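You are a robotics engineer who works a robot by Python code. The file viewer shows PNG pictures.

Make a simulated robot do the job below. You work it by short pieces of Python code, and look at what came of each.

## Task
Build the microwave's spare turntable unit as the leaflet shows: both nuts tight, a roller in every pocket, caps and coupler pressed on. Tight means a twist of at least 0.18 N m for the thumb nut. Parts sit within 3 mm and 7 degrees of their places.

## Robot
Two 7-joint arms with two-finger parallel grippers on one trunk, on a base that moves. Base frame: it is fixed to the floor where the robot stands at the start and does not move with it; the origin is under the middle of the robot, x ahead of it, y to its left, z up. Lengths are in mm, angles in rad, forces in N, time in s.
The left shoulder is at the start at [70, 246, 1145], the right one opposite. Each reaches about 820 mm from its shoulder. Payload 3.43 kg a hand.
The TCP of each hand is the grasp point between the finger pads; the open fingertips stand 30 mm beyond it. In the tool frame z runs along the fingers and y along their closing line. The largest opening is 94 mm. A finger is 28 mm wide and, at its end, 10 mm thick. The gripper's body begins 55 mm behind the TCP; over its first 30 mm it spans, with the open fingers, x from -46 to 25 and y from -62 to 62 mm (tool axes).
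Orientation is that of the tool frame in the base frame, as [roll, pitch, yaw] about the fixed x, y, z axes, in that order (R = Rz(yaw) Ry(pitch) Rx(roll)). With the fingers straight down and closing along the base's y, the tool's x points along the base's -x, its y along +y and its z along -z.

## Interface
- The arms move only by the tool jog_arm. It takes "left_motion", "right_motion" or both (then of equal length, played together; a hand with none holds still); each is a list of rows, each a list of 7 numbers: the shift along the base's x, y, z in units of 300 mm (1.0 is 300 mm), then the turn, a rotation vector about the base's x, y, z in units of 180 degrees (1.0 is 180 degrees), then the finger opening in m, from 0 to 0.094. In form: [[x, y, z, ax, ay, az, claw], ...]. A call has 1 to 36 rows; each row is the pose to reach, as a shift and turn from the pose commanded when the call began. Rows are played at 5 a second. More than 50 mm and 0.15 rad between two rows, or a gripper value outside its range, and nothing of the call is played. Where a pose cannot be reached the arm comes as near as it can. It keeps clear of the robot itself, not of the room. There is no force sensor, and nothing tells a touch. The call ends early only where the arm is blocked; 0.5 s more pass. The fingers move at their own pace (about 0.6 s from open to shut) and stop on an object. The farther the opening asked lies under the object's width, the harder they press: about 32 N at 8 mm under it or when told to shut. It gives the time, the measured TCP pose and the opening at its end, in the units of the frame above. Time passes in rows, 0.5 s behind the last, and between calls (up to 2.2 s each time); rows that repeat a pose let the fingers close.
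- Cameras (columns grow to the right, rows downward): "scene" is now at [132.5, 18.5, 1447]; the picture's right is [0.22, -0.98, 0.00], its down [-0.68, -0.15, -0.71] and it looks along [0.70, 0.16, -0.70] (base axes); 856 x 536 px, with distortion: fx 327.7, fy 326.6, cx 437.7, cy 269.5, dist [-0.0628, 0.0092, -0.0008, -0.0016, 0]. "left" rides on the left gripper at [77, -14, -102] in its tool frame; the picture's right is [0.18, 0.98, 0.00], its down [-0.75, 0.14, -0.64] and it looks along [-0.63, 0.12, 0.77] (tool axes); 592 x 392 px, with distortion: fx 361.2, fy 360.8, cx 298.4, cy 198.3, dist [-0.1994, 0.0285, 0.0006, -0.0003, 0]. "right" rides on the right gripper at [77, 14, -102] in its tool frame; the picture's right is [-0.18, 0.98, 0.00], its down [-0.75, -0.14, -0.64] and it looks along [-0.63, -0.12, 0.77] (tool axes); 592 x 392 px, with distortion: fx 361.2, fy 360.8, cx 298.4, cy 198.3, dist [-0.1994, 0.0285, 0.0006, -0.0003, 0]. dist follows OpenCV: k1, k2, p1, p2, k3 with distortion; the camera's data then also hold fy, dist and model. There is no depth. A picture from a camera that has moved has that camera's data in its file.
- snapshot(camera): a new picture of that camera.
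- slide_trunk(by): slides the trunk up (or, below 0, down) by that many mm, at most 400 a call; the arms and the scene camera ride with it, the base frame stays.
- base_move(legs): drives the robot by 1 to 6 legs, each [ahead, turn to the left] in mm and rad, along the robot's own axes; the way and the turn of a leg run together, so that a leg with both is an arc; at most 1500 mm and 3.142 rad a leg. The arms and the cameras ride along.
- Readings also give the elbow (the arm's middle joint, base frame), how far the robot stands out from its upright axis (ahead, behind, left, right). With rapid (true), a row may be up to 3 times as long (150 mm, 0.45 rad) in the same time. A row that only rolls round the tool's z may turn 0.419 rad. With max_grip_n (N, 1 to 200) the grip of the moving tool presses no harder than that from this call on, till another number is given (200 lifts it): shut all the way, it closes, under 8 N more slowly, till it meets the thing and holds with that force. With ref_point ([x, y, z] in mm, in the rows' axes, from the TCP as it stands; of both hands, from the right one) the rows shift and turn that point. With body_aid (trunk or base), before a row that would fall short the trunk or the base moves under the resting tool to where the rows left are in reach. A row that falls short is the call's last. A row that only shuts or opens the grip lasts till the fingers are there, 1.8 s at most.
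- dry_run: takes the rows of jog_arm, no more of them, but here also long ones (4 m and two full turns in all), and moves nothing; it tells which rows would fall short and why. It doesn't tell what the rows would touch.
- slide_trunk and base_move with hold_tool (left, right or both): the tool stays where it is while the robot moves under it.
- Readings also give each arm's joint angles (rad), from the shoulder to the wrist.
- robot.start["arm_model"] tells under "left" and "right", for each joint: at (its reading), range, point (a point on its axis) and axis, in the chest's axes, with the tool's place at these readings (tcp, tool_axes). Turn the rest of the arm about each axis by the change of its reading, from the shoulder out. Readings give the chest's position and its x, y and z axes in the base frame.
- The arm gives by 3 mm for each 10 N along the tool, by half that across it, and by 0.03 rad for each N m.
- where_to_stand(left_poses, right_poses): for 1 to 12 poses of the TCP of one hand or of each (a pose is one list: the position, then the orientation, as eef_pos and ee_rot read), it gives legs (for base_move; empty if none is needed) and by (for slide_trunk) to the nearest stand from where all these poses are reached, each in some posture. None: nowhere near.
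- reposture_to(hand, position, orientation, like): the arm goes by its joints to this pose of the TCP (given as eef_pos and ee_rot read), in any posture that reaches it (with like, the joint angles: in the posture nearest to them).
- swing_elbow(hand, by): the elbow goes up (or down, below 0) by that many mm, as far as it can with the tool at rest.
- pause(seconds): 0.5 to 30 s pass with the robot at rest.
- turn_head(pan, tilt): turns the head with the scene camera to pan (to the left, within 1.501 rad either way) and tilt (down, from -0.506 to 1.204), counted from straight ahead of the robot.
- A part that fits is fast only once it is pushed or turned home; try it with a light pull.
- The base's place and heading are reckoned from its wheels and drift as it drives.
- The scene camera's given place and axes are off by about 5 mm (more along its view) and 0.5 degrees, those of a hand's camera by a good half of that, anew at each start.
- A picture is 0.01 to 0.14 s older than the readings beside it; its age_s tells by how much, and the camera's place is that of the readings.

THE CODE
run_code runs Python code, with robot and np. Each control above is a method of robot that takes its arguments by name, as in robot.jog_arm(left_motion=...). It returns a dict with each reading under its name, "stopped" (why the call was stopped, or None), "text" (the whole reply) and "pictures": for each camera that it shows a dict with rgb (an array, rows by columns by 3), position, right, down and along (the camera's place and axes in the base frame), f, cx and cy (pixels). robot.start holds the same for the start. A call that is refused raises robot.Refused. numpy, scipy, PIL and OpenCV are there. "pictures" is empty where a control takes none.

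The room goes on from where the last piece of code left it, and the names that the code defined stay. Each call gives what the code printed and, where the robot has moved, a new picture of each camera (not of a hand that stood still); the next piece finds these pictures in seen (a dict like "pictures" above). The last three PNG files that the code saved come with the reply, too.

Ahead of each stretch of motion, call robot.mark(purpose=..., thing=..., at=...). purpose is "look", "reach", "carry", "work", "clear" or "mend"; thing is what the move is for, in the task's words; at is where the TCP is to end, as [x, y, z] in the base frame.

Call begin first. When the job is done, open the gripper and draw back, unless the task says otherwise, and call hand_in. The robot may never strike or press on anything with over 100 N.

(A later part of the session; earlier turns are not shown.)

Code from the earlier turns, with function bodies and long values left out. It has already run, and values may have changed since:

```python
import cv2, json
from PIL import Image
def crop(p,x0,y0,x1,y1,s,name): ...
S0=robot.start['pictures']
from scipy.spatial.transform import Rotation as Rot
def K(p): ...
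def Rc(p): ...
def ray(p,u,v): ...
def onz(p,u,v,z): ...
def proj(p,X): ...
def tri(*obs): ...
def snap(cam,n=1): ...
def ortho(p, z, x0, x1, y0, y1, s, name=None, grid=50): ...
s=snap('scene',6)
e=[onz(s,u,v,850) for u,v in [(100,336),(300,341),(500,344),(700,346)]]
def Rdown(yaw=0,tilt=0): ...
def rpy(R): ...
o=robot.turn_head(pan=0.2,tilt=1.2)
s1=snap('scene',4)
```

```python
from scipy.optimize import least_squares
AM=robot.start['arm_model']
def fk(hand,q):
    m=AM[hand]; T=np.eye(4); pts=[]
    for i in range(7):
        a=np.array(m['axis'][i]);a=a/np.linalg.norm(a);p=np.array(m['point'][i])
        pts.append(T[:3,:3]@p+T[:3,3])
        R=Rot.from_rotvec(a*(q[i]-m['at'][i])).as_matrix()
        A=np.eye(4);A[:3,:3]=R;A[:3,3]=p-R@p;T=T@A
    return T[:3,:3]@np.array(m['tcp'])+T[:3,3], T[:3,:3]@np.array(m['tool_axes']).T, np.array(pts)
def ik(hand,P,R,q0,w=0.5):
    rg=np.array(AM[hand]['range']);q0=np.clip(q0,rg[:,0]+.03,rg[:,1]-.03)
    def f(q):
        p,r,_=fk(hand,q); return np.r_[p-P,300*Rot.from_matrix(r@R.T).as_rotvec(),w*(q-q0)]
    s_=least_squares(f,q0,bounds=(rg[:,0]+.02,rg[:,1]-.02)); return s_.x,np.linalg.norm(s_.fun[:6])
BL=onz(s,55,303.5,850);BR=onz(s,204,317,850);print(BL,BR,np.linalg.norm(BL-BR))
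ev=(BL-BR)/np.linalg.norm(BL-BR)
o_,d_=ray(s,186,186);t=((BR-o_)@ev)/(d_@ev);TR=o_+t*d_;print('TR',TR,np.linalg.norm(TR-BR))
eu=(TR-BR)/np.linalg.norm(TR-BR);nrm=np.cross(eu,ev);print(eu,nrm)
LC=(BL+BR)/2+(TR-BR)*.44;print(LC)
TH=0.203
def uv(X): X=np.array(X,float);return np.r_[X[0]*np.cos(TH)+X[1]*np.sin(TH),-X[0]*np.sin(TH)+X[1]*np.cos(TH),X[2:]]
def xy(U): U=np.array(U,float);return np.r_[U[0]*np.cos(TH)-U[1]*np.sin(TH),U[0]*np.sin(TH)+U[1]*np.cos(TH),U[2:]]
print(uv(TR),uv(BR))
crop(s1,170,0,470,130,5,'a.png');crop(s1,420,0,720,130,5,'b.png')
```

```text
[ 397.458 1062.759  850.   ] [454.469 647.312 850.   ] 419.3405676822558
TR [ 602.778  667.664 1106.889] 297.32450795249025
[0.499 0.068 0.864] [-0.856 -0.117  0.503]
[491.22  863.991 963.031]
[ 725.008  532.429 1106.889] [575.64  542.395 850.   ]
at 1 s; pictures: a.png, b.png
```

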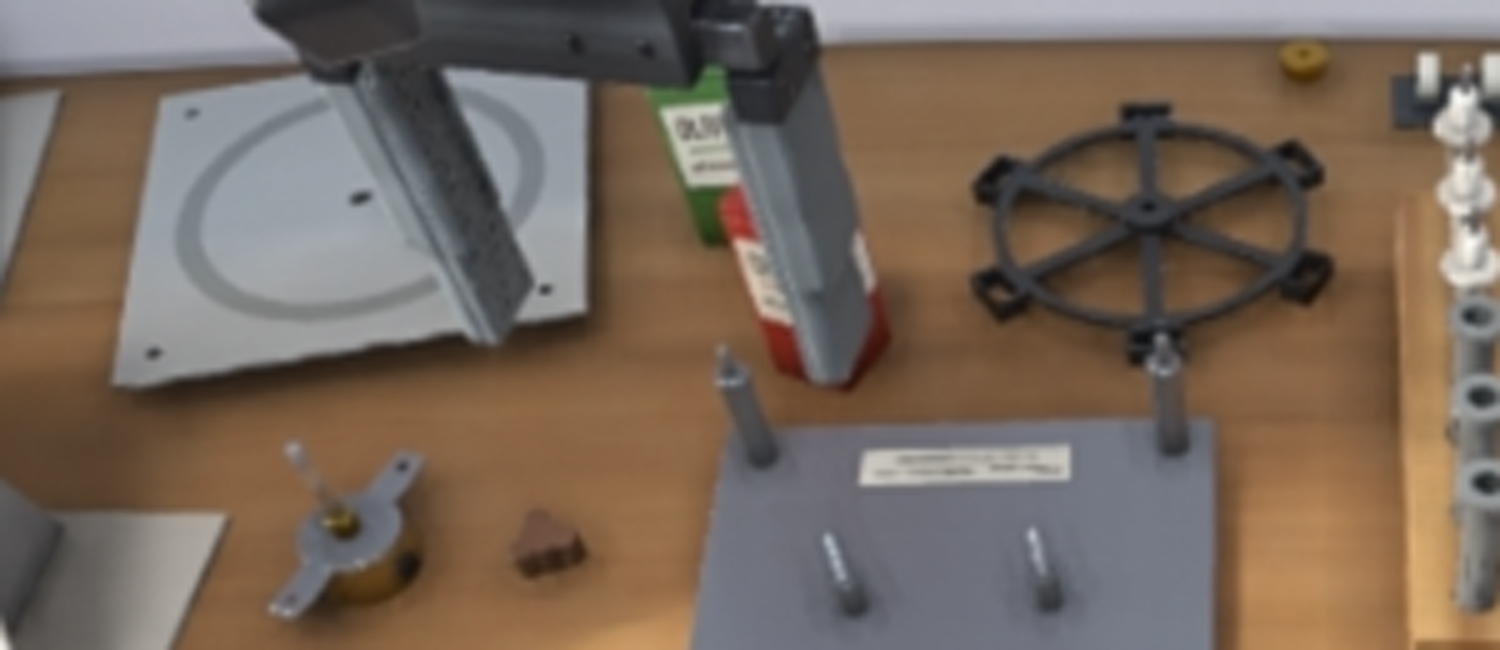

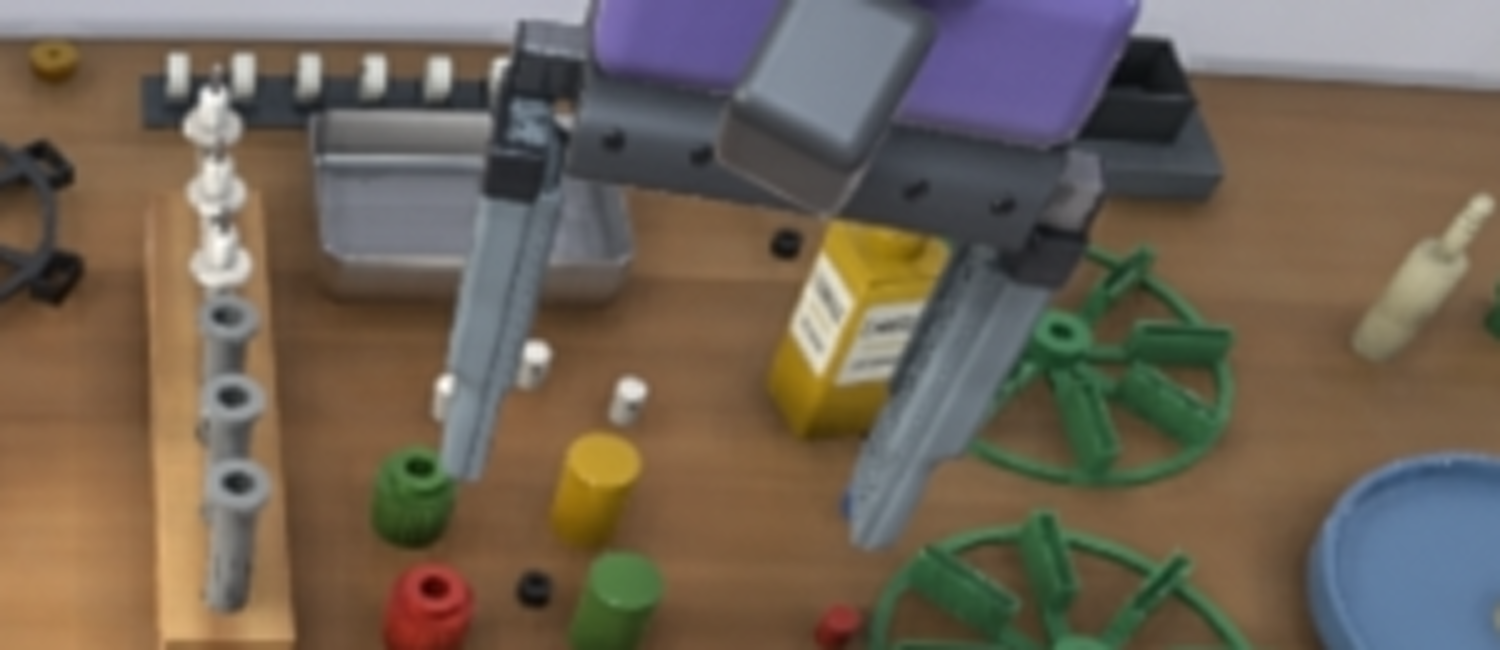

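```python
from scipy.spatial.transform import Slerp
ST=dict(robot.start); ST.update({k:v for k,v in o.items() if k!='pictures'})
def meas(h): return np.array(ST[h+'_eef_pos'],float),Rot.from_euler('xyz',ST[h+'_ee_rot']).as_matrix()
CMD={h:[*meas(h),94.] for h in('left','right')}
def upd(o):
    ST.update({k:v for k,v in o.items() if k!='pictures'}); return o
def resync(h): CMD[h][0],CMD[h][1]=meas(h)
def plan(h,wps,sm=1.2):
    # wps: (P,R,w[,mm per row]) ; None keeps the value.  returns list of (P,R,w) one per row
    P,R,w=CMD[h]; Ps=[P];Rs=[R];ws=[w];ts=[0]
    for wp in wps:
        p,r,ww=wp[:3]; v=wp[3] if len(wp)>3 else 44
        p=Ps[-1] if p is None else np.array(p,float); r=Rs[-1] if r is None else r; ww=ws[-1] if ww is None else ww
        T=max(np.linalg.norm(p-Ps[-1])/v,Rot.from_matrix(r@Rs[-1].T).magnitude()/.135,.3)
        Ps.append(p);Rs.append(r);ws.append(ww);ts.append(ts[-1]+T)
    Ps=np.array(Ps);ts=np.array(ts);sl=Slerp(ts,Rot.from_matrix(Rs))
    n=int(np.ceil(ts[-1]+sm-1e-6)); k=(ts[-1]+sm)/n; out=[]
    for i in range(1,n+1):
        tt=np.clip(i*k-np.linspace(0,sm,9),0,ts[-1])
        out.append((np.array([np.interp(tt,ts,Ps[:,j]).mean() for j in range(3)]),sl(tt).mean().as_matrix(),float(np.interp(tt[0],ts,ws))))
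    return out
def torows(h,seq):
    P,R,_=CMD[h]; rows=[];prev=np.zeros(3)
    for p,r,w in seq:
        rv=Rot.from_matrix(r@R.T).as_rotvec();a=np.linalg.norm(rv)
        if a>1e-6:
            alt=rv*(1-2*np.pi/a)
            if np.linalg.norm(alt-prev)<np.linalg.norm(rv-prev): rv=alt
        prev=rv
        rows.append([*((p-P)/300).tolist(),*(rv/np.pi).tolist(),float(np.clip(w,0,94))/1000])
    return rows
def show(h):
    p,r=meas(h);e=Rot.from_matrix(r@CMD[h][1].T).as_rotvec()
    print(h,'t=%.1f'%ST['clock'],'pos',p,'err',(p-CMD[h][0]).round(1),'rot err',e.round(3),'w',ST[h+'_width'],'q',np.round(ST[h+'_joint angles'],2))
def play(left=None,right=None,quiet=False,**kw):
    S={h:list(q) for h,q in(('left',left),('right',right)) if q}
    n=max(len(q) for q in S.values())
    for q in S.values(): q+= [q[-1]]*(n-len(q))
    for i in range(0,n,36):
        o=upd(robot.jog_arm(**{h+'_motion':torows(h,q[i:i+36]) for h,q in S.items()},**kw))
        for h,q in S.items(): CMD[h]=list(q[i:i+36][-1])
        if o['stopped']:
            print('STOPPED',o['stopped']);print(o['text'])
            for h in S: show(h);resync(h)
            raise RuntimeError('stopped')
    if not quiet:
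        for h in S: show(h)
    return o
def dry(h,seq):
    idx=np.unique(np.linspace(0,len(seq)-1,min(36,len(seq))).round().astype(int))
    o=robot.dry_run(**{h+'_motion':torows(h,[seq[i] for i in idx])}); return o['text']
CAMT={}
for h in('left','right'):
    p=S0[h];P,R=np.array(robot.start[h+'_eef_pos']),Rot.from_euler('xyz',robot.start[h+'_ee_rot']).as_matrix()
    CAMT[h]=(R.T@(p['position']-P),R.T@Rc(p));print(CAMT[h])
def vcam(h,P,R):
    p=dict(S0[h]);t,r=CAMT[h];M=R@r;p.update(position=P+R@t,right=M[:,0],down=M[:,1],along=M[:,2]);return p
Rl=Rdown(0.2,0.50);Pl=np.array([300,770,1105.])
vc=vcam('left',Pl,Rl);im=S0['left']['rgb'].copy();print(vc['position'])
for a in np.linspace(.02,.98,5):
    cv2.polylines(im,[proj(vc,[BR+a*(BL-BR)+b*(TR-BR) for b in np.linspace(.02,.86,9)]).astype('i4')],0,(0,255,0))
for b in np.linspace(.02,.86,4):
    cv2.polylines(im,[proj(vc,[BR+a*(BL-BR)+b*(TR-BR) for a in np.linspace(.02,.98,9)]).astype('i4')],0,(0,255,0))
Image.fromarray(im).save('a.png')
seq=plan('left',[([360,480,1170],Rdown(.1,.25),None),(Pl,Rl,None)]);print(len(seq),dry('left',seq))
```

```text
(array([ 77.978, -13.865, -99.586]), array([[ 0.184, -0.753, -0.632],
       [ 0.983,  0.141,  0.118],
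       [-0.   , -0.642,  0.766]]))
(array([  77.022,   13.938, -102.792]), array([[-0.184, -0.754, -0.63 ],
       [ 0.983, -0.14 , -0.12 ],
       [ 0.002, -0.642,  0.767]]))
[ 188.894  733.33  1155.01 ]
14 every row is in reach
at 1 s; pictures: scene, a.png
```

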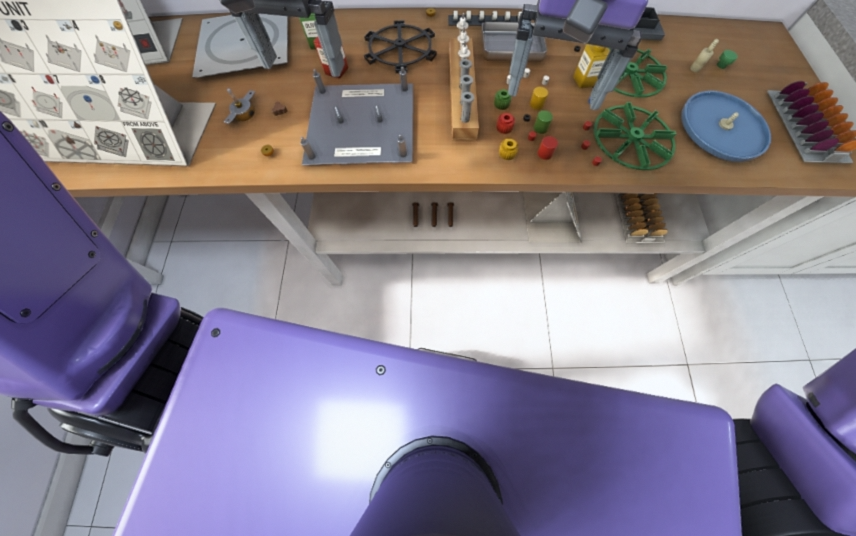

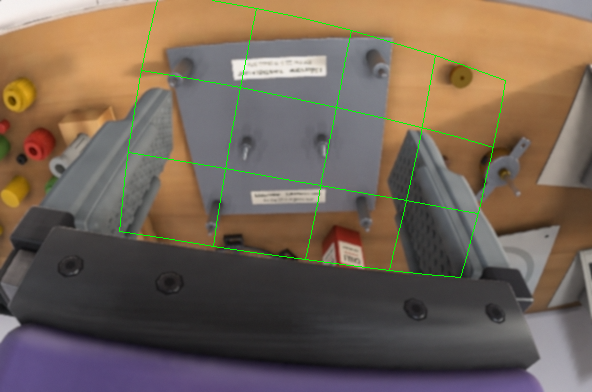

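```python
Rl=Rdown(0.2,0.48);Pl=np.array([295,770,1100.])
robot.mark(purpose="look",thing="leaflet",at=Pl.tolist())
o=play(left=plan('left',[([380,500,1150],Rdown(.1,.25),None),(Pl,Rl,None)]))
L1=snap('left',8)
print(L1['position'],L1['position']-meas('left')[1]@np.array([77,-14,-102]))
def rectleaf(p,name,s=3.5):
    W,H=420,297
    a=(np.arange(int(W*s))/s);b=(np.arange(int(H*s))/s);A,B=np.meshgrid(a,b)
    P=(BL+(TR-BR))[None,None]-A[...,None]*ev-B[...,None]*eu
    Q=(P.reshape(-1,3)-p['position'])@Rc(p); a=Q[:,0]/Q[:,2]; b=Q[:,1]/Q[:,2]; r2=a*a+b*b
    k1,k2,p1,p2,k3=p['dist']; f=1+k1*r2+k2*r2*r2
    u=a*f*p['f']+p['cx']; v=b*f*p['fy']+p['cy']
    im=cv2.remap(p['rgb'],u.reshape(A.shape).astype('f4'),v.reshape(A.shape).astype('f4'),cv2.INTER_LANCZOS4)
    im=cv2.addWeighted(im,2,cv2.GaussianBlur(im,(0,0),s*1.5),-1,0)
    Image.fromarray(im).save(name);return im
im=rectleaf(L1,'a.png')
```

```text
left t=4.6 pos [ 295.7  770.7 1101. ] err [0.7 0.7 1. ] rot err [-0.     0.003  0.001] w 94.0 q [ 2.73  0.58 -1.34  1.26  1.18 -1.35 -1.07]
[ 184.4  732.2 1155.7] [ 294.519  768.938 1100.445]
at 5 s; pictures: scene, left, a.png
```

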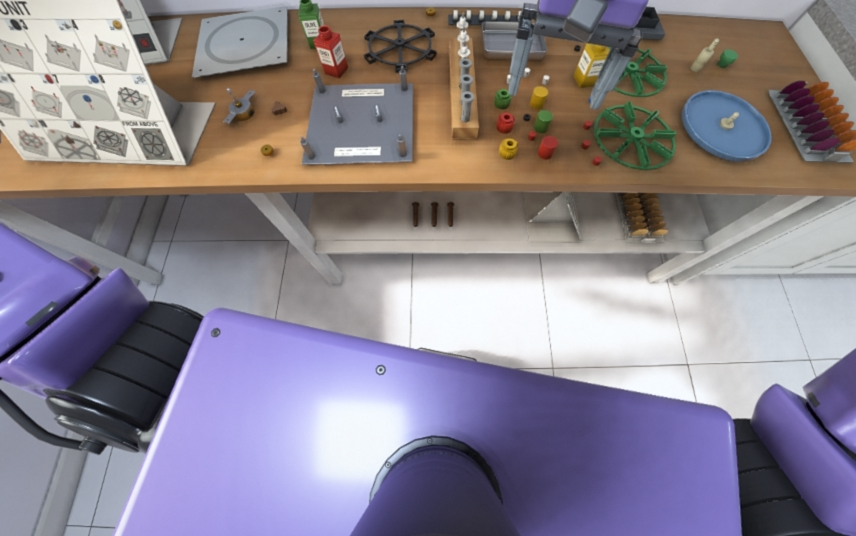

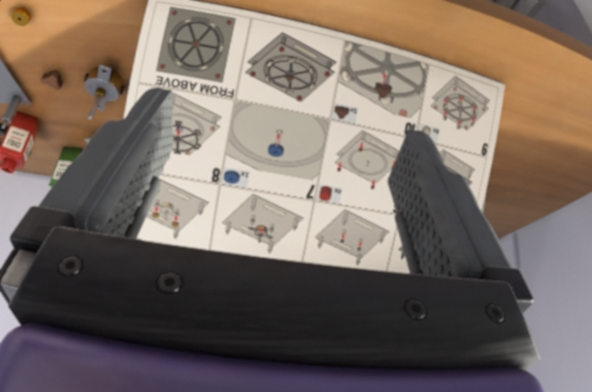

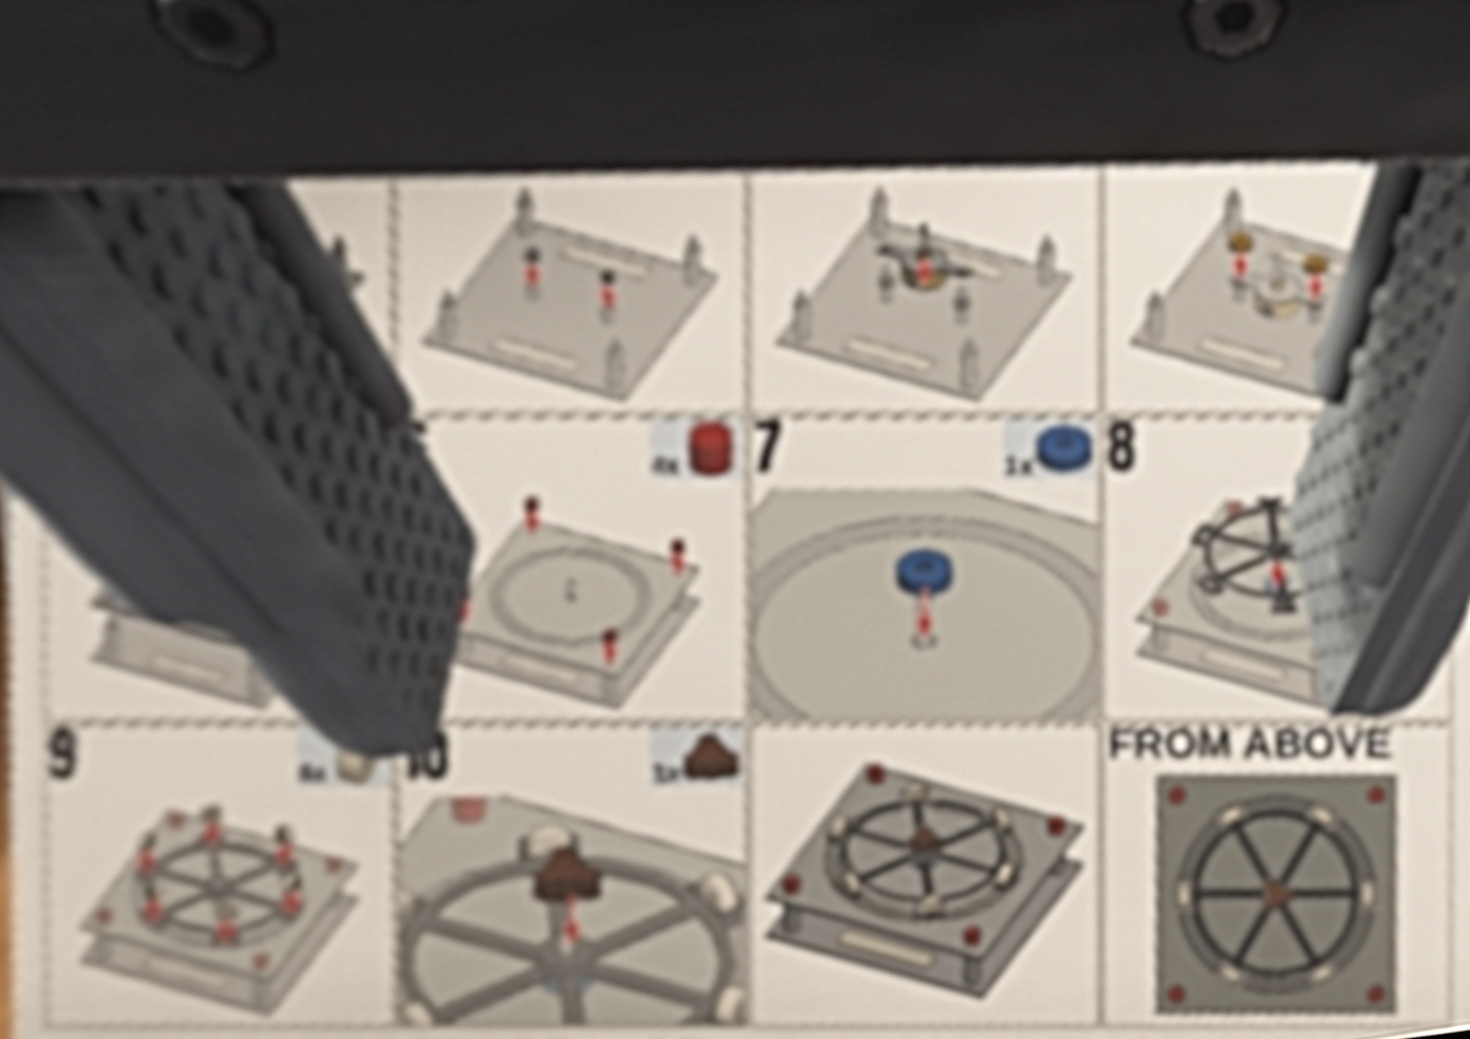

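```python
L1=snap('left',24)
im=rectleaf(L1,'x.png',7)
crop(im,1520,340,2700,830,1.3,'a.png')
crop(im,1500,1440,2900,2060,1.1,'b.png')
crop(L1['rgb'][::-1,::-1].copy(),450,210,592,392,6,'c.png')
```

```text
at 5 s; pictures: a.png, b.png, c.png
```

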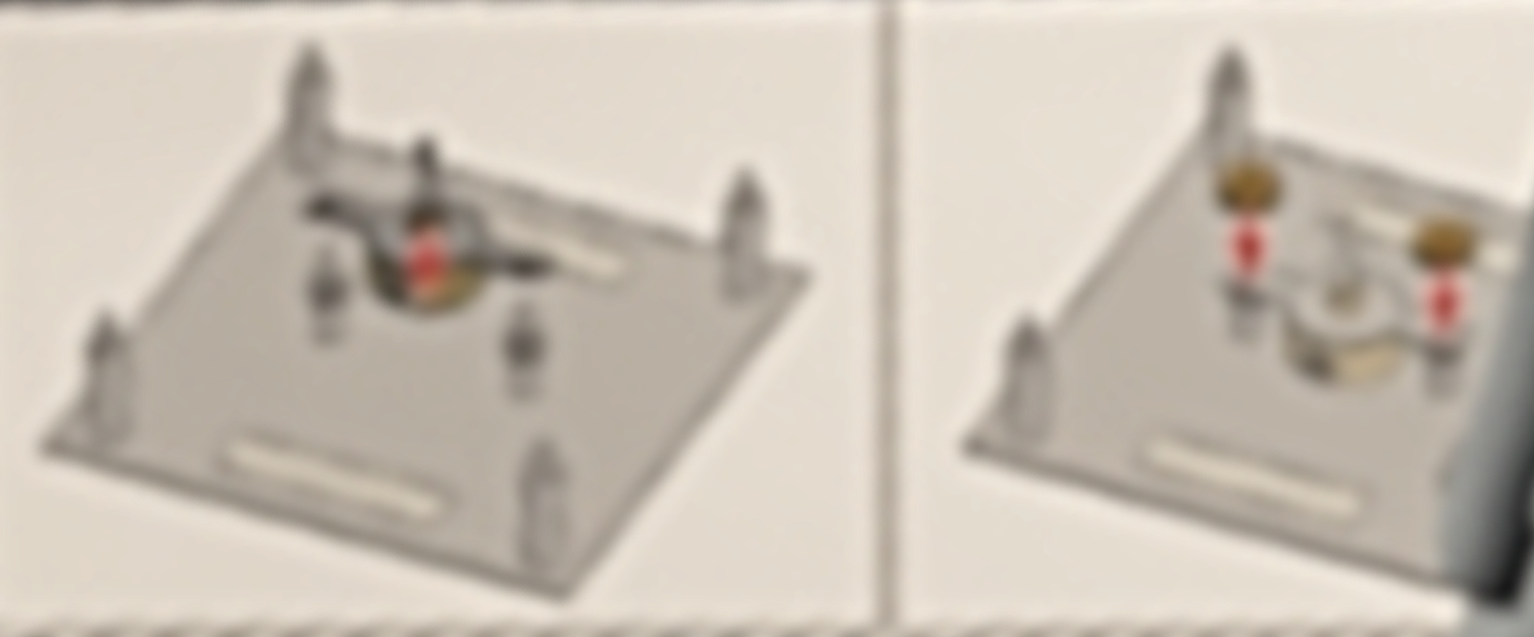

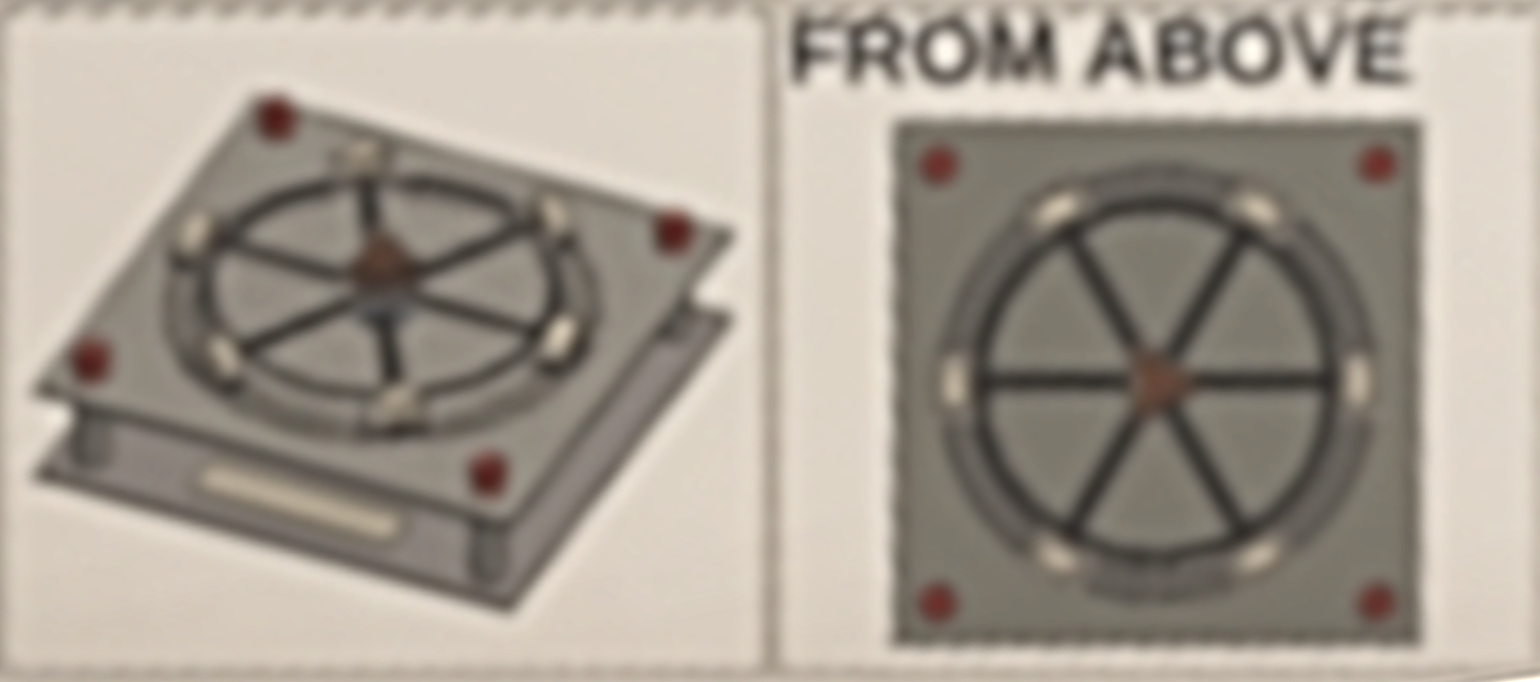

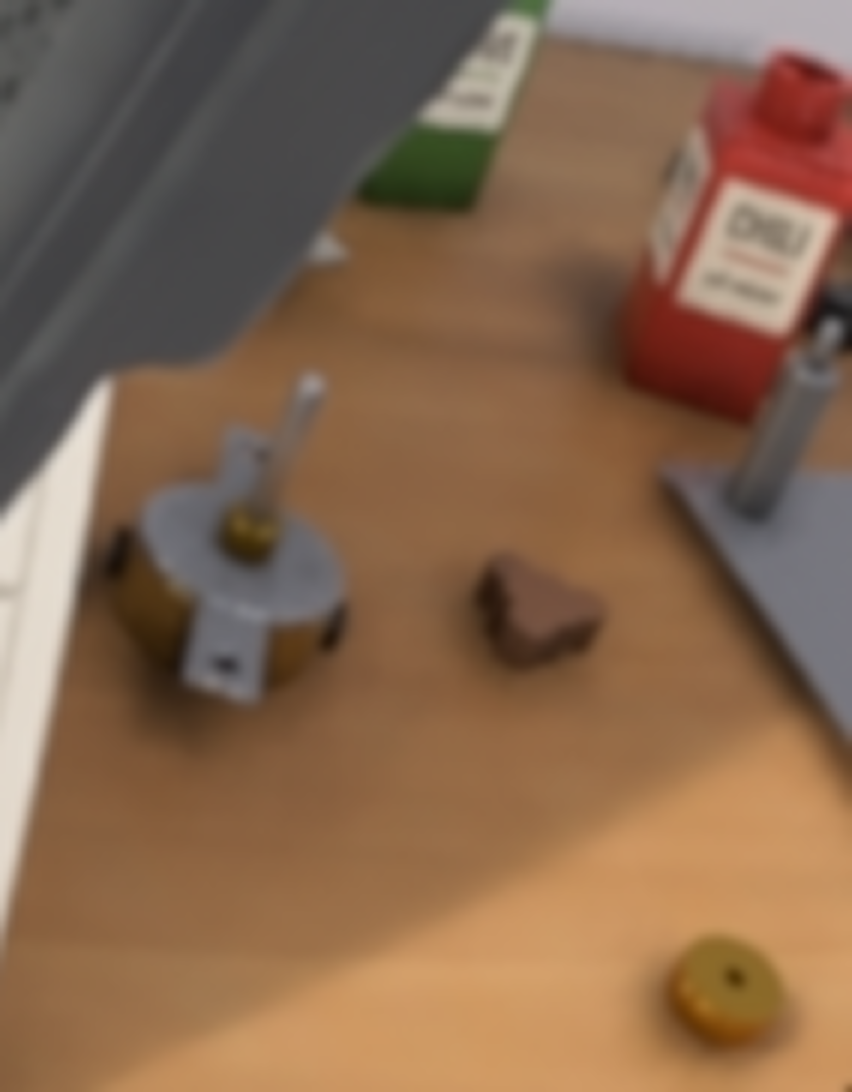

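```python
s2=snap('scene',16)
crop(s2,180,0,360,130,8,'a.png');crop(s2,350,0,560,90,7,'b.png')
print('plate corners')
print(tri((s,229.7,240),(s2,192,77),(S0['left'],559.5,225.5)))
print(tri((s,314,231.5),(s2,287,62.5),(L1,592-(450+345/6),392-(210+250/6))))
print('nut',tri((s2,267,149.5),(S0['left'],461.7,77.6),(L1,591-(450+735/6-.5),391-(210+977/6-.5))))
```

```text
plate corners
(array([705., 761., 860.]), [1.3, 1.3, 2.6])
(array([789.1, 534.1, 865.1]), [0.5, 1.5, 1.3])
nut (array([522.2, 475.2, 855.4]), [1.8, 1.9, 0.3])
at 5 s; pictures: a.png, b.png
```

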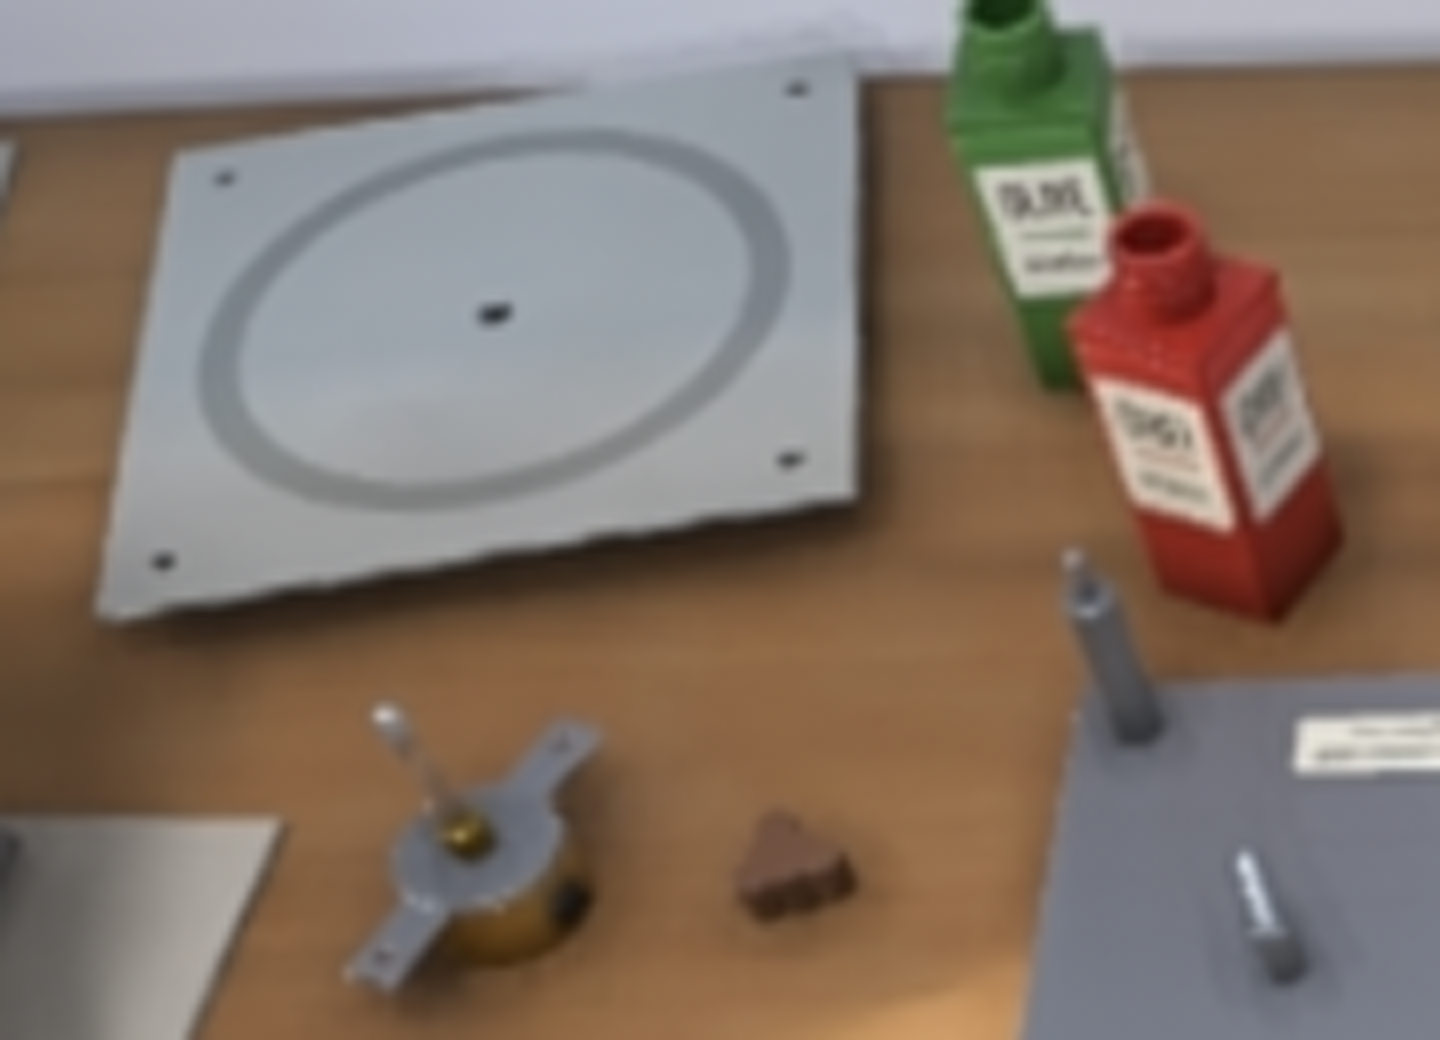

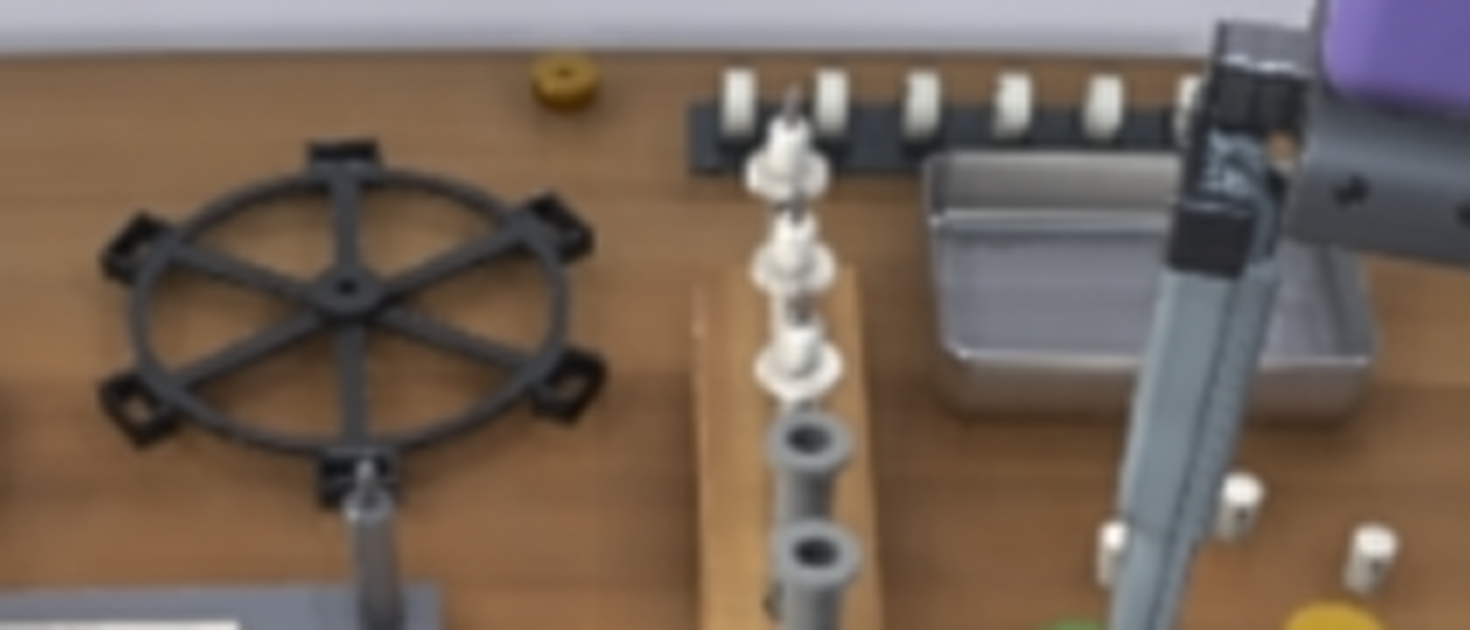

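```python
robot.mark(purpose="clear",thing="leaflet",at=[340,270,1130])
o=play(left=plan('left',[([340,270,1130],Rdown(-.3,0),None)]))
p=o['pictures']['left'];print(p['position']-meas('left')[1]@np.array([77,-14,-102]))
L2=snap('left',8)
legs=[[40,0.66],[250,0.0]]
robot.mark(purpose="reach",thing="parts on the bench",at=[680,400,1146])
o=upd(robot.base_move(legs=legs));print(o['text'])
```

```text
left t=8.1 pos [ 323.4  447.6 1118.4] err [-16.6 177.6 -11.6] rot err [-0.007 -0.172  0.17 ] w 94.0 q [ 1.54 -0.42 -2.13  2.2   2.71 -2.83 -0.63]
Traceback (most recent call last):
  File "code11", line 4, in <module>
    p=o['pictures']['left'];print(p['position']-meas('left')[1]@np.array([77,-14,-102]))
      ~~~~~~~~~~~~~^^^^^^^^
KeyError: 'left'
at 8 s; pictures: scene, left
```

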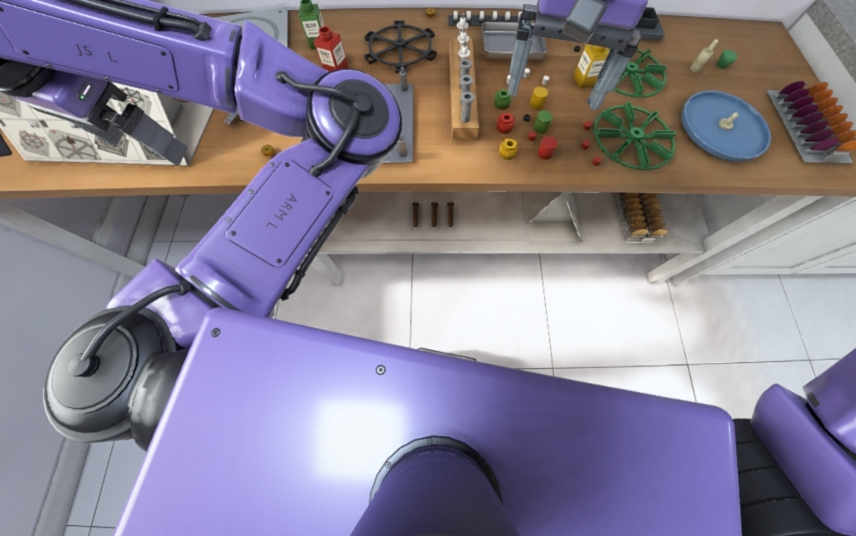

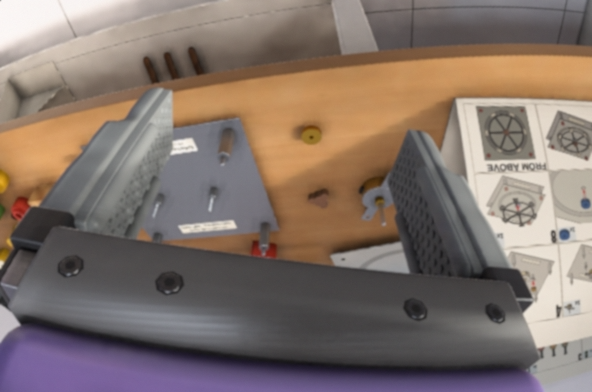

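```python
print(o['text'])
resync('left')
L2=snap('left',8)
print(L2['position']-meas('left')[1]@np.array([77,-14,-102]))
def chest():
    return np.array(ST['chest position'],float),np.array(ST['chest axes'],float).T
def fkw(h,q=None):
    q=ST[h+'_joint angles'] if q is None else q
    c,A=chest();p,r,pts=fk(h,q);return c+A@p,A@r,c+pts@A.T
print(fkw('left'))
import itertools
def allik(h,P,R,c=None,A=None,n=40,seed=0):
    if c is None: c,A=chest()
    rg=np.array(AM[h]['range']);rs=np.random.RandomState(seed);out=[]
    for i in range(n):
        q,e=ik(h,A.T@(np.array(P)-c),A.T@R,rs.uniform(rg[:,0],rg[:,1]),w=.05)
        if e<1: out.append((q,fk(h,q)[2][3],np.min(np.minimum(q-rg[:,0],rg[:,1]-q))))
    return sorted(out,key=lambda t:-t[2])
for P,R in [([440,300,1080],Rdown(-.3,0)),([400,330,1050],Rdown(-.3,0))]:
    print(P)
    for q,e,m in allik('left',P,R)[:10]: print(q.round(2),e.round(),round(m,2))
```

```text
clock: 8.1
left_eef_pos: [323.4, 447.6, 1118.4]
left_ee_rot: [3.112, 0.169, 3.01]
left_width: 94.0
left_joint angles: [1.539, -0.415, -2.126, 2.201, 2.709, -2.827, -0.63]
left_elbow: [346.9, 154.6, 1150.3]
left hand out of reach, approached as far as the arm can: row 9 (row 9: joint 2, 6 at its end (1 is at the shoulder); short by 34.0 mm and 0.035 rad)
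right_eef_pos: [483.1, -66.1, 1147.1]
right_ee_rot: [3.141, 0.0, 3.14]
right_width: 94.0
right_joint angles: [2.456, 0.328, 0.988, 1.538, 1.866, 1.751, -2.78]
right_elbow: [260.3, -315.4, 1350.7]
left joints allow a turn about the tool's z of: [2.269, -3.491]
trunk travel left (down, up): [-725.0, 115.0]
robot x, y, heading: [-0.5, -1.3, -0.003]
stands out: [537.0, 272.0, 511.0, 393.0]
chest position: [-0.4, -0.7, 1145.2]
chest axes: [[1.0, 0.0, 0.0004], [0.0, 1.0, 0.0001], [-0.0004, -0.0001, 1.0]]
head pan, tilt: [0.201, 1.201]
[ 321.91   447.264 1116.757]
(array([ 322.646,  447.14 , 1118.649]), array([[-0.977,  0.126,  0.173],
       [ 0.129,  0.992,  0.009],
       [-0.171,  0.031, -0.985]]), array([[  69.4  ,  176.3  , 1145.346],
       [  69.4  ,  245.5  , 1145.353],
       [ 148.83 ,  210.569, 1142.849],
       [ 344.911,  151.935, 1152.319],
       [ 346.474,  248.525, 1207.084],
       [ 289.797,  445.535, 1305.781],
       [ 299.284,  446.002, 1251.608]]))
[440, 300, 1080]
[ 1.81  1.22  1.66  1.98 -0.51 -2.31  1.34] [193. 508.  33.] 0.54
[ 2.41  1.16  0.99  1.98 -0.54 -2.01  1.1 ] [174. 502.  91.] 0.54
[ 1.49  1.19  2.03  1.98 -0.45 -2.51  1.5 ] [203. 505.   2.] 0.35
[ 2.62  1.08  0.73  1.98 -0.53 -1.87  0.98] [165. 493. 122.] 0.35
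[1.45 1.18 2.07 1.98 0.67 2.54 2.63] [205. 504.  -2.] 0.32
[ 1.45  1.18  2.08  1.98 -0.44 -2.54  1.53] [205. 504.  -2.] 0.32
[1.43 1.17 2.1  1.98 0.65 2.56 2.62] [206. 503.  -5.] 0.3
[-0.95  1.94 -1.9   1.98 -0.54 -2.13  1.19] [181. 506.  68.] 0.2
[1.91 1.22 1.55 1.98 0.99 2.26 2.81] [190. 508.  42.] 0.2
[ 1.32  1.14  2.23  1.98 -0.37 -2.68  1.64] [211. 500. -18.] 0.19
[400, 330, 1050]
[ 1.94  1.42  1.48  2.14 -0.6  -2.21  1.22] [138. 528.  23.] 0.37
[ 2.53  1.38  0.85  2.14 -0.62 -2.06  1.11] [131. 526.  52.] 0.37
[ 1.25  1.39  2.2   2.14 -0.55 -2.38  1.35] [147. 527.  -7.] 0.36
[1.23 1.39 2.23 2.14 0.79 2.39 2.69] [148. 526.  -8.] 0.31
[1.23 1.39 2.23 2.14 0.79 2.39 2.69] [148. 526.  -8.] 0.31
[-0.88  1.73 -2.    2.14 -0.61 -2.14  1.16] [134. 528.  37.] 0.27
[ 2.72  1.33  0.64  2.14 -0.62 -1.99  1.05] [127. 523.  68.] 0.25
[1.6  1.42 1.84 2.14 0.9  2.28 2.75] [142. 528.  10.] 0.25
[1.78 1.42 1.64 2.14 0.95 2.24 2.78] [140. 528.  17.] 0.23
[1.99 1.42 1.42 2.14 0.99 2.2  2.8 ] [138. 528.  26.] 0.2
at 8 s; pictures: none, as the robot has not moved
```

```python
q0=np.array(ST['left_joint angles'])
c,A=chest()
for P,ql in [([440,280,1120],[2.5,1.0,.9,1.9,-.5,-1.9,1.1]),([450,260,1120],[2.6,.6,.5,1.9,0,-1.7,.7]),([450,260,1120],[2.75,.3,.2,1.9,0.3,-1.7,.5])]:
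    q1,e=ik('left',A.T@(np.array(P)-c),A.T@Rdown(-.3,0),np.array(ql));print(q1,e)
    for t in np.linspace(0,1,9):
        p,r,pts=fkw('left',q0+t*(q1-q0));print('  ',p.round(),r[:,2].round(2),pts[3].round())
```

```text
[ 2.569  1.04   0.891  1.925 -0.411 -2.     1.095] 0.0002275815727316038
   [ 323.  447. 1119.] [ 0.17  0.01 -0.98] [ 345.  152. 1152.]
   [ 247.  452. 1047.] [-0.07 -0.39 -0.92] [ 356.  207. 1179.]
   [ 193.  414. 1001.] [-0.21 -0.77 -0.61] [ 354.  260. 1205.]
   [166. 368. 984.] [-0.37 -0.92 -0.15] [ 341.  308. 1229.]
   [160. 335. 979.] [-0.62 -0.76  0.19] [ 320.  351. 1250.]
   [181. 317. 969.] [-0.89 -0.42  0.18] [ 292.  389. 1266.]
   [242. 302. 963.] [-0.97 -0.1  -0.22] [ 258.  424. 1278.]
   [ 342.  283. 1000.] [-0.66  0.03 -0.75] [ 218.  455. 1282.]
   [ 440.  280. 1120.] [ 0.  0. -1.] [ 175.  484. 1275.]
[ 2.866  0.682  0.446  1.891 -0.268 -1.612  0.738] 0.0006147273682907269
   [ 323.  447. 1119.] [ 0.17  0.01 -0.98] [ 345.  152. 1152.]
   [ 269.  457. 1066.] [ 0.01 -0.29 -0.96] [ 352.  194. 1191.]
   [ 230.  436. 1023.] [-0.13 -0.61 -0.78] [ 348.  234. 1229.]
   [209. 400. 997.] [-0.3  -0.8  -0.51] [ 333.  272. 1265.]
   [205. 367. 984.] [-0.53 -0.8  -0.28] [ 310.  306. 1297.]
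   [225. 344. 976.] [-0.76 -0.59 -0.25] [ 280.  337. 1324.]
   [277. 325. 978.] [-0.83 -0.3  -0.48] [ 244.  366. 1345.]
   [ 361.  298. 1015.] [-0.57 -0.07 -0.82] [ 202.  392. 1359.]
   [ 450.  260. 1120.] [-0.  0. -1.] [ 158.  418. 1362.]
[ 2.947  0.507  0.289  1.891 -0.141 -1.482  0.552] 0.0021270296916668418
   [ 323.  447. 1119.] [ 0.17  0.01 -0.98] [ 345.  152. 1152.]
   [ 278.  458. 1073.] [ 0.04 -0.26 -0.96] [ 350.  188. 1194.]
   [ 246.  442. 1033.] [-0.08 -0.54 -0.84] [ 345.  222. 1235.]
   [ 230.  411. 1005.] [-0.24 -0.73 -0.64] [ 330.  253. 1275.]
   [229. 379. 989.] [-0.46 -0.76 -0.46] [ 306.  282. 1311.]
   [248. 354. 983.] [-0.66 -0.61 -0.43] [ 275.  309. 1342.]
   [294. 333. 989.] [-0.72 -0.36 -0.59] [ 237.  333. 1367.]
   [ 370.  305. 1025.] [-0.5  -0.11 -0.86] [ 194.  356. 1384.]
   [ 450.  260. 1120.] [-0.  0. -1.] [ 147.  379. 1392.]
at 8 s; pictures: none, as the robot has not moved
```

```python
def play(left=None,right=None,quiet=False,**kw):
    S={h:list(q) for h,q in(('left',left),('right',right)) if q}
    n=max(len(q) for q in S.values())
    for q in S.values(): q+= [q[-1]]*(n-len(q))
    for h,q in S.items():
        t=dry(h,q)
        if 'every row is in reach' not in t: raise RuntimeError(h+' dry run: '+t)
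    for i in range(0,n,36):
        o=upd(robot.jog_arm(**{h+'_motion':torows(h,q[i:i+36]) for h,q in S.items()},**kw))
        for h,q in S.items(): CMD[h]=list(q[i:i+36][-1])
        if o['stopped'] or 'out of reach' in o['text'] or 'short' in o['text']:
            print('STOPPED',o['stopped']);print(o['text'])
            for h in S: show(h);resync(h)
            raise RuntimeError('stopped')
    if not quiet:
        for h in S: show(h)
    return o
P=[460,210,1120];R=Rdown(-.5,0)
q1,e=ik('left',A.T@(np.array(P)-c),A.T@R,np.array([2.4,1.0,1.0,1.9,-.5,-1.9,1.1]));print(q1,e)
robot.mark(purpose="mend",thing="left arm's posture",at=P)
o=upd(robot.reposture_to(hand='left',position=P,orientation=rpy(R),like=q1.tolist()));print(o['text'])
CMD['left']=[np.array(P,float),R,94.]
```

```text
[ 2.384  0.857  1.076  1.846 -0.415 -1.942  0.995] 0.00031887647501152
clock: 14.3
left_eef_pos: [459.1, 209.5, 1120.5]
left_ee_rot: [-3.142, 0.0, 2.643]
left_width: 94.0
left_joint angles: [2.464, 0.827, 0.983, 1.848, -0.394, -1.881, 0.941]
left_elbow: [218.4, 442.9, 1305.1]
right_eef_pos: [483.6, -66.0, 1147.0]
right_ee_rot: [3.141, 0.0, 3.14]
right_width: 94.0
right_joint angles: [2.457, 0.328, 0.988, 1.536, 1.868, 1.754, -2.782]
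right_elbow: [260.3, -315.4, 1350.7]
trunk travel left (down, up): [-725.0, 115.0]
robot x, y, heading: [-0.5, -1.3, -0.003]
stands out: [538.0, 272.0, 521.0, 393.0]
chest position: [1.4, 0.4, 1145.1]
chest axes: [[1.0, 0.0, -0.0001], [0.0, 1.0, -0.0001], [0.0001, 0.0001, 1.0]]
head pan, tilt: [0.201, 1.201]
at 14 s; pictures: scene, left
```

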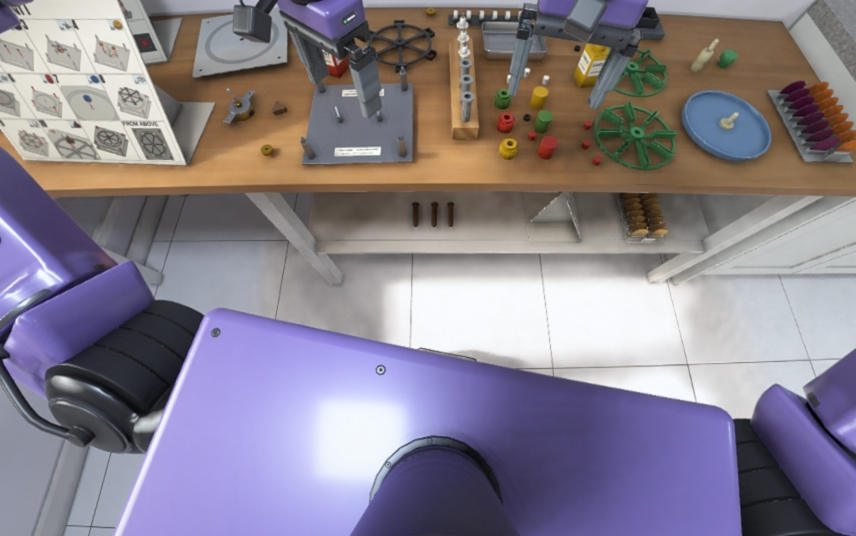

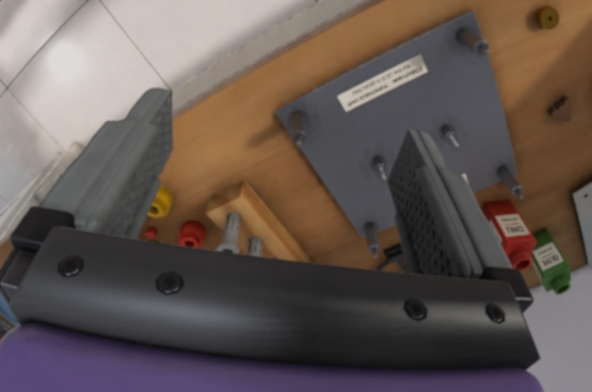

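```python
L3=snap('left',8); R3=snap('right',8); s3=snap('scene',8)
print(L3['position']-meas('left')[1]@np.array([77,-14,-102]),R3['position']-meas('right')[1]@np.array([77,14,-102]))
robot.mark(purpose="reach",thing="parts on the bench",at=[660,410,1146])
o=upd(robot.base_move(legs=[[40,0.66],[250,0.0]]));print(o['text'])
robot.mark(purpose="look",thing="parts on the bench",at=ST['right_eef_pos'])
o=upd(robot.turn_head(pan=-0.55,tilt=0.95))
resync('left');resync('right')
```

```text
[ 459.04   209.511 1119.906] [ 485.478  -66.662 1145.892]
clock: 18.4
left_eef_pos: [451.2, 627.4, 1119.0]
left_ee_rot: [3.14, -0.001, -2.952]
left_width: 94.0
left_joint angles: [2.463, 0.824, 0.981, 1.847, -0.396, -1.88, 0.937]
left_elbow: [113.0, 651.7, 1301.6]
right_eef_pos: [644.8, 430.2, 1145.5]
right_ee_rot: [3.141, -0.002, -2.454]
right_width: 94.0
right_joint angles: [2.457, 0.328, 0.988, 1.534, 1.866, 1.754, -2.782]
right_elbow: [632.1, 95.3, 1352.8]
trunk travel left (down, up): [-724.0, 116.0]
robot x, y, heading: [226.2, 170.0, 0.693]
stands out: [540.0, 272.0, 521.0, 393.0]
chest position: [228.8, 172.4, 1144.0]
chest axes: [[0.7715, 0.6362, -0.0014], [-0.6362, 0.7715, -0.0001], [0.001, 0.0009, 1.0]]
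head pan, tilt: [0.201, 1.201]
at 20 s; pictures: scene, right, left
```

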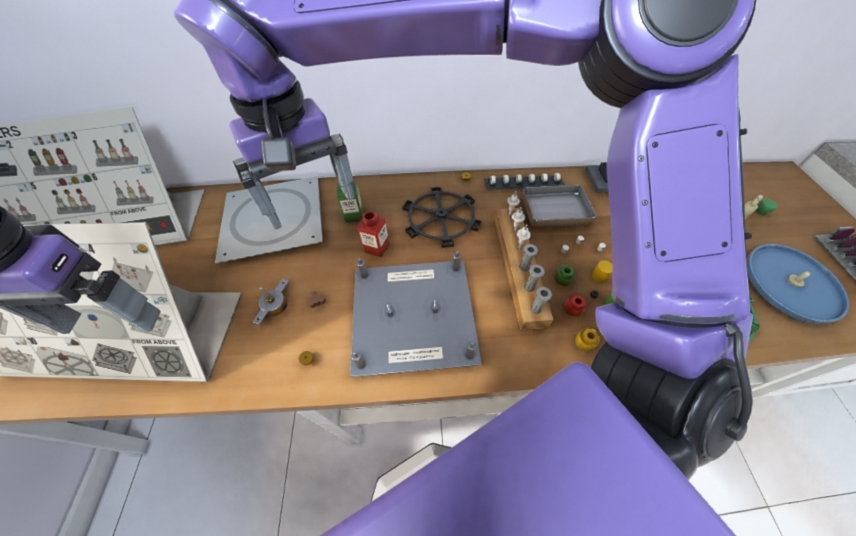

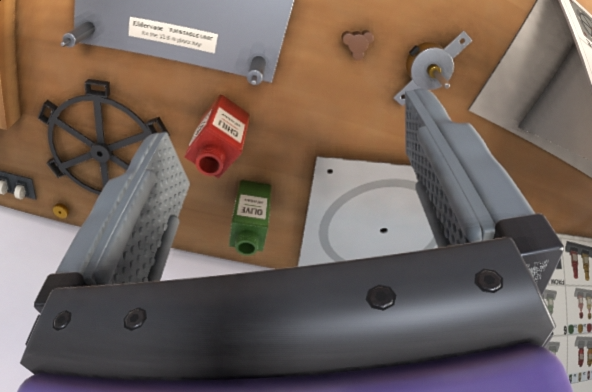

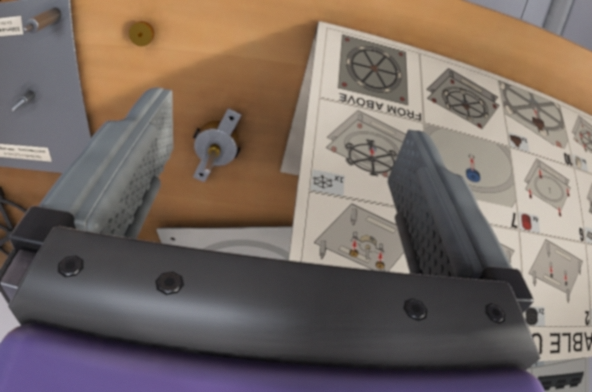

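```python
PIC={'s0':s,'s2':s2,'s3':s3,'L0':S0['left'],'R3':R3,'L1':L1,'L2':L2,'L3':L3}
for k in PIC: PIC[k]['stand']=0; PIC[k]['cam']={'s':'scene','L':'left','R':'right'}[k[0]]
STAND=1
def take(cam,name,n=10):
    p=snap(cam,n);p['stand']=STAND;p['cam']=cam
    if cam!='scene':
        p['meas']=meas(cam);p['cmd']=(CMD[cam][0].copy(),CMD[cam][1].copy());p['w']=ST[cam+'_width']
    PIC[name]=p;return p
s4=take('scene','s4');L4=take('left','L4');R4=take('right','R4')
def zoom(p,x0,y0,x1,y1,name=None,s=None,marks=(),lines=(),gain=1.,step=10):
    if isinstance(p,str): p=PIC[p]
    x0,y0=max(int(x0),0),max(int(y0),0);x1=min(int(x1),p['rgb'].shape[1]);y1=min(int(y1),p['rgb'].shape[0])
    s=s or int(min(1400/(x1-x0),1000/(y1-y0)))
    im=cv2.resize(p['rgb'][y0:y1,x0:x1],None,fx=s,fy=s,interpolation=cv2.INTER_CUBIC)
    if gain!=1: im=(255*(im/255.)**(1/gain)).astype('u1')
    T=lambda q:(int(round(((q[0]-x0+.5)*s-.5)*16)),int(round(((q[1]-y0+.5)*s-.5)*16)))
    for x in range(-(-x0//step)*step,x1,step):
        X=T((x,0))[0]//16;cv2.line(im,(X,0),(X,8),(255,255,0),1)
        if s*step>=34 or x%(2*step)==0: cv2.putText(im,str(x),(X-12,20),0,.4,(255,255,0),1)
    for y in range(-(-y0//step)*step,y1,step):
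        Y=T((0,y))[1]//16;cv2.line(im,(0,Y),(8,Y),(255,255,0),1);cv2.putText(im,str(y),(10,Y+4),0,.4,(255,255,0),1)
    for q in marks: cv2.circle(im,T(q),40,(0,255,255),1,cv2.LINE_AA,4)
    for i,L_ in enumerate(lines): cv2.polylines(im,[np.array([T(q) for q in L_],'i4')],0,(0,255,0),1,cv2.LINE_AA,4)
    if name: Image.fromarray(im).save(name)
    return im
zoom(s4,200,165,500,385,'a.png',s=5);zoom(s4,440,155,640,355,'b.png');zoom(R4,0,0,500,270,'c.png',s=3)
```

```text
at 20 s; pictures: a.png, b.png, c.png
```

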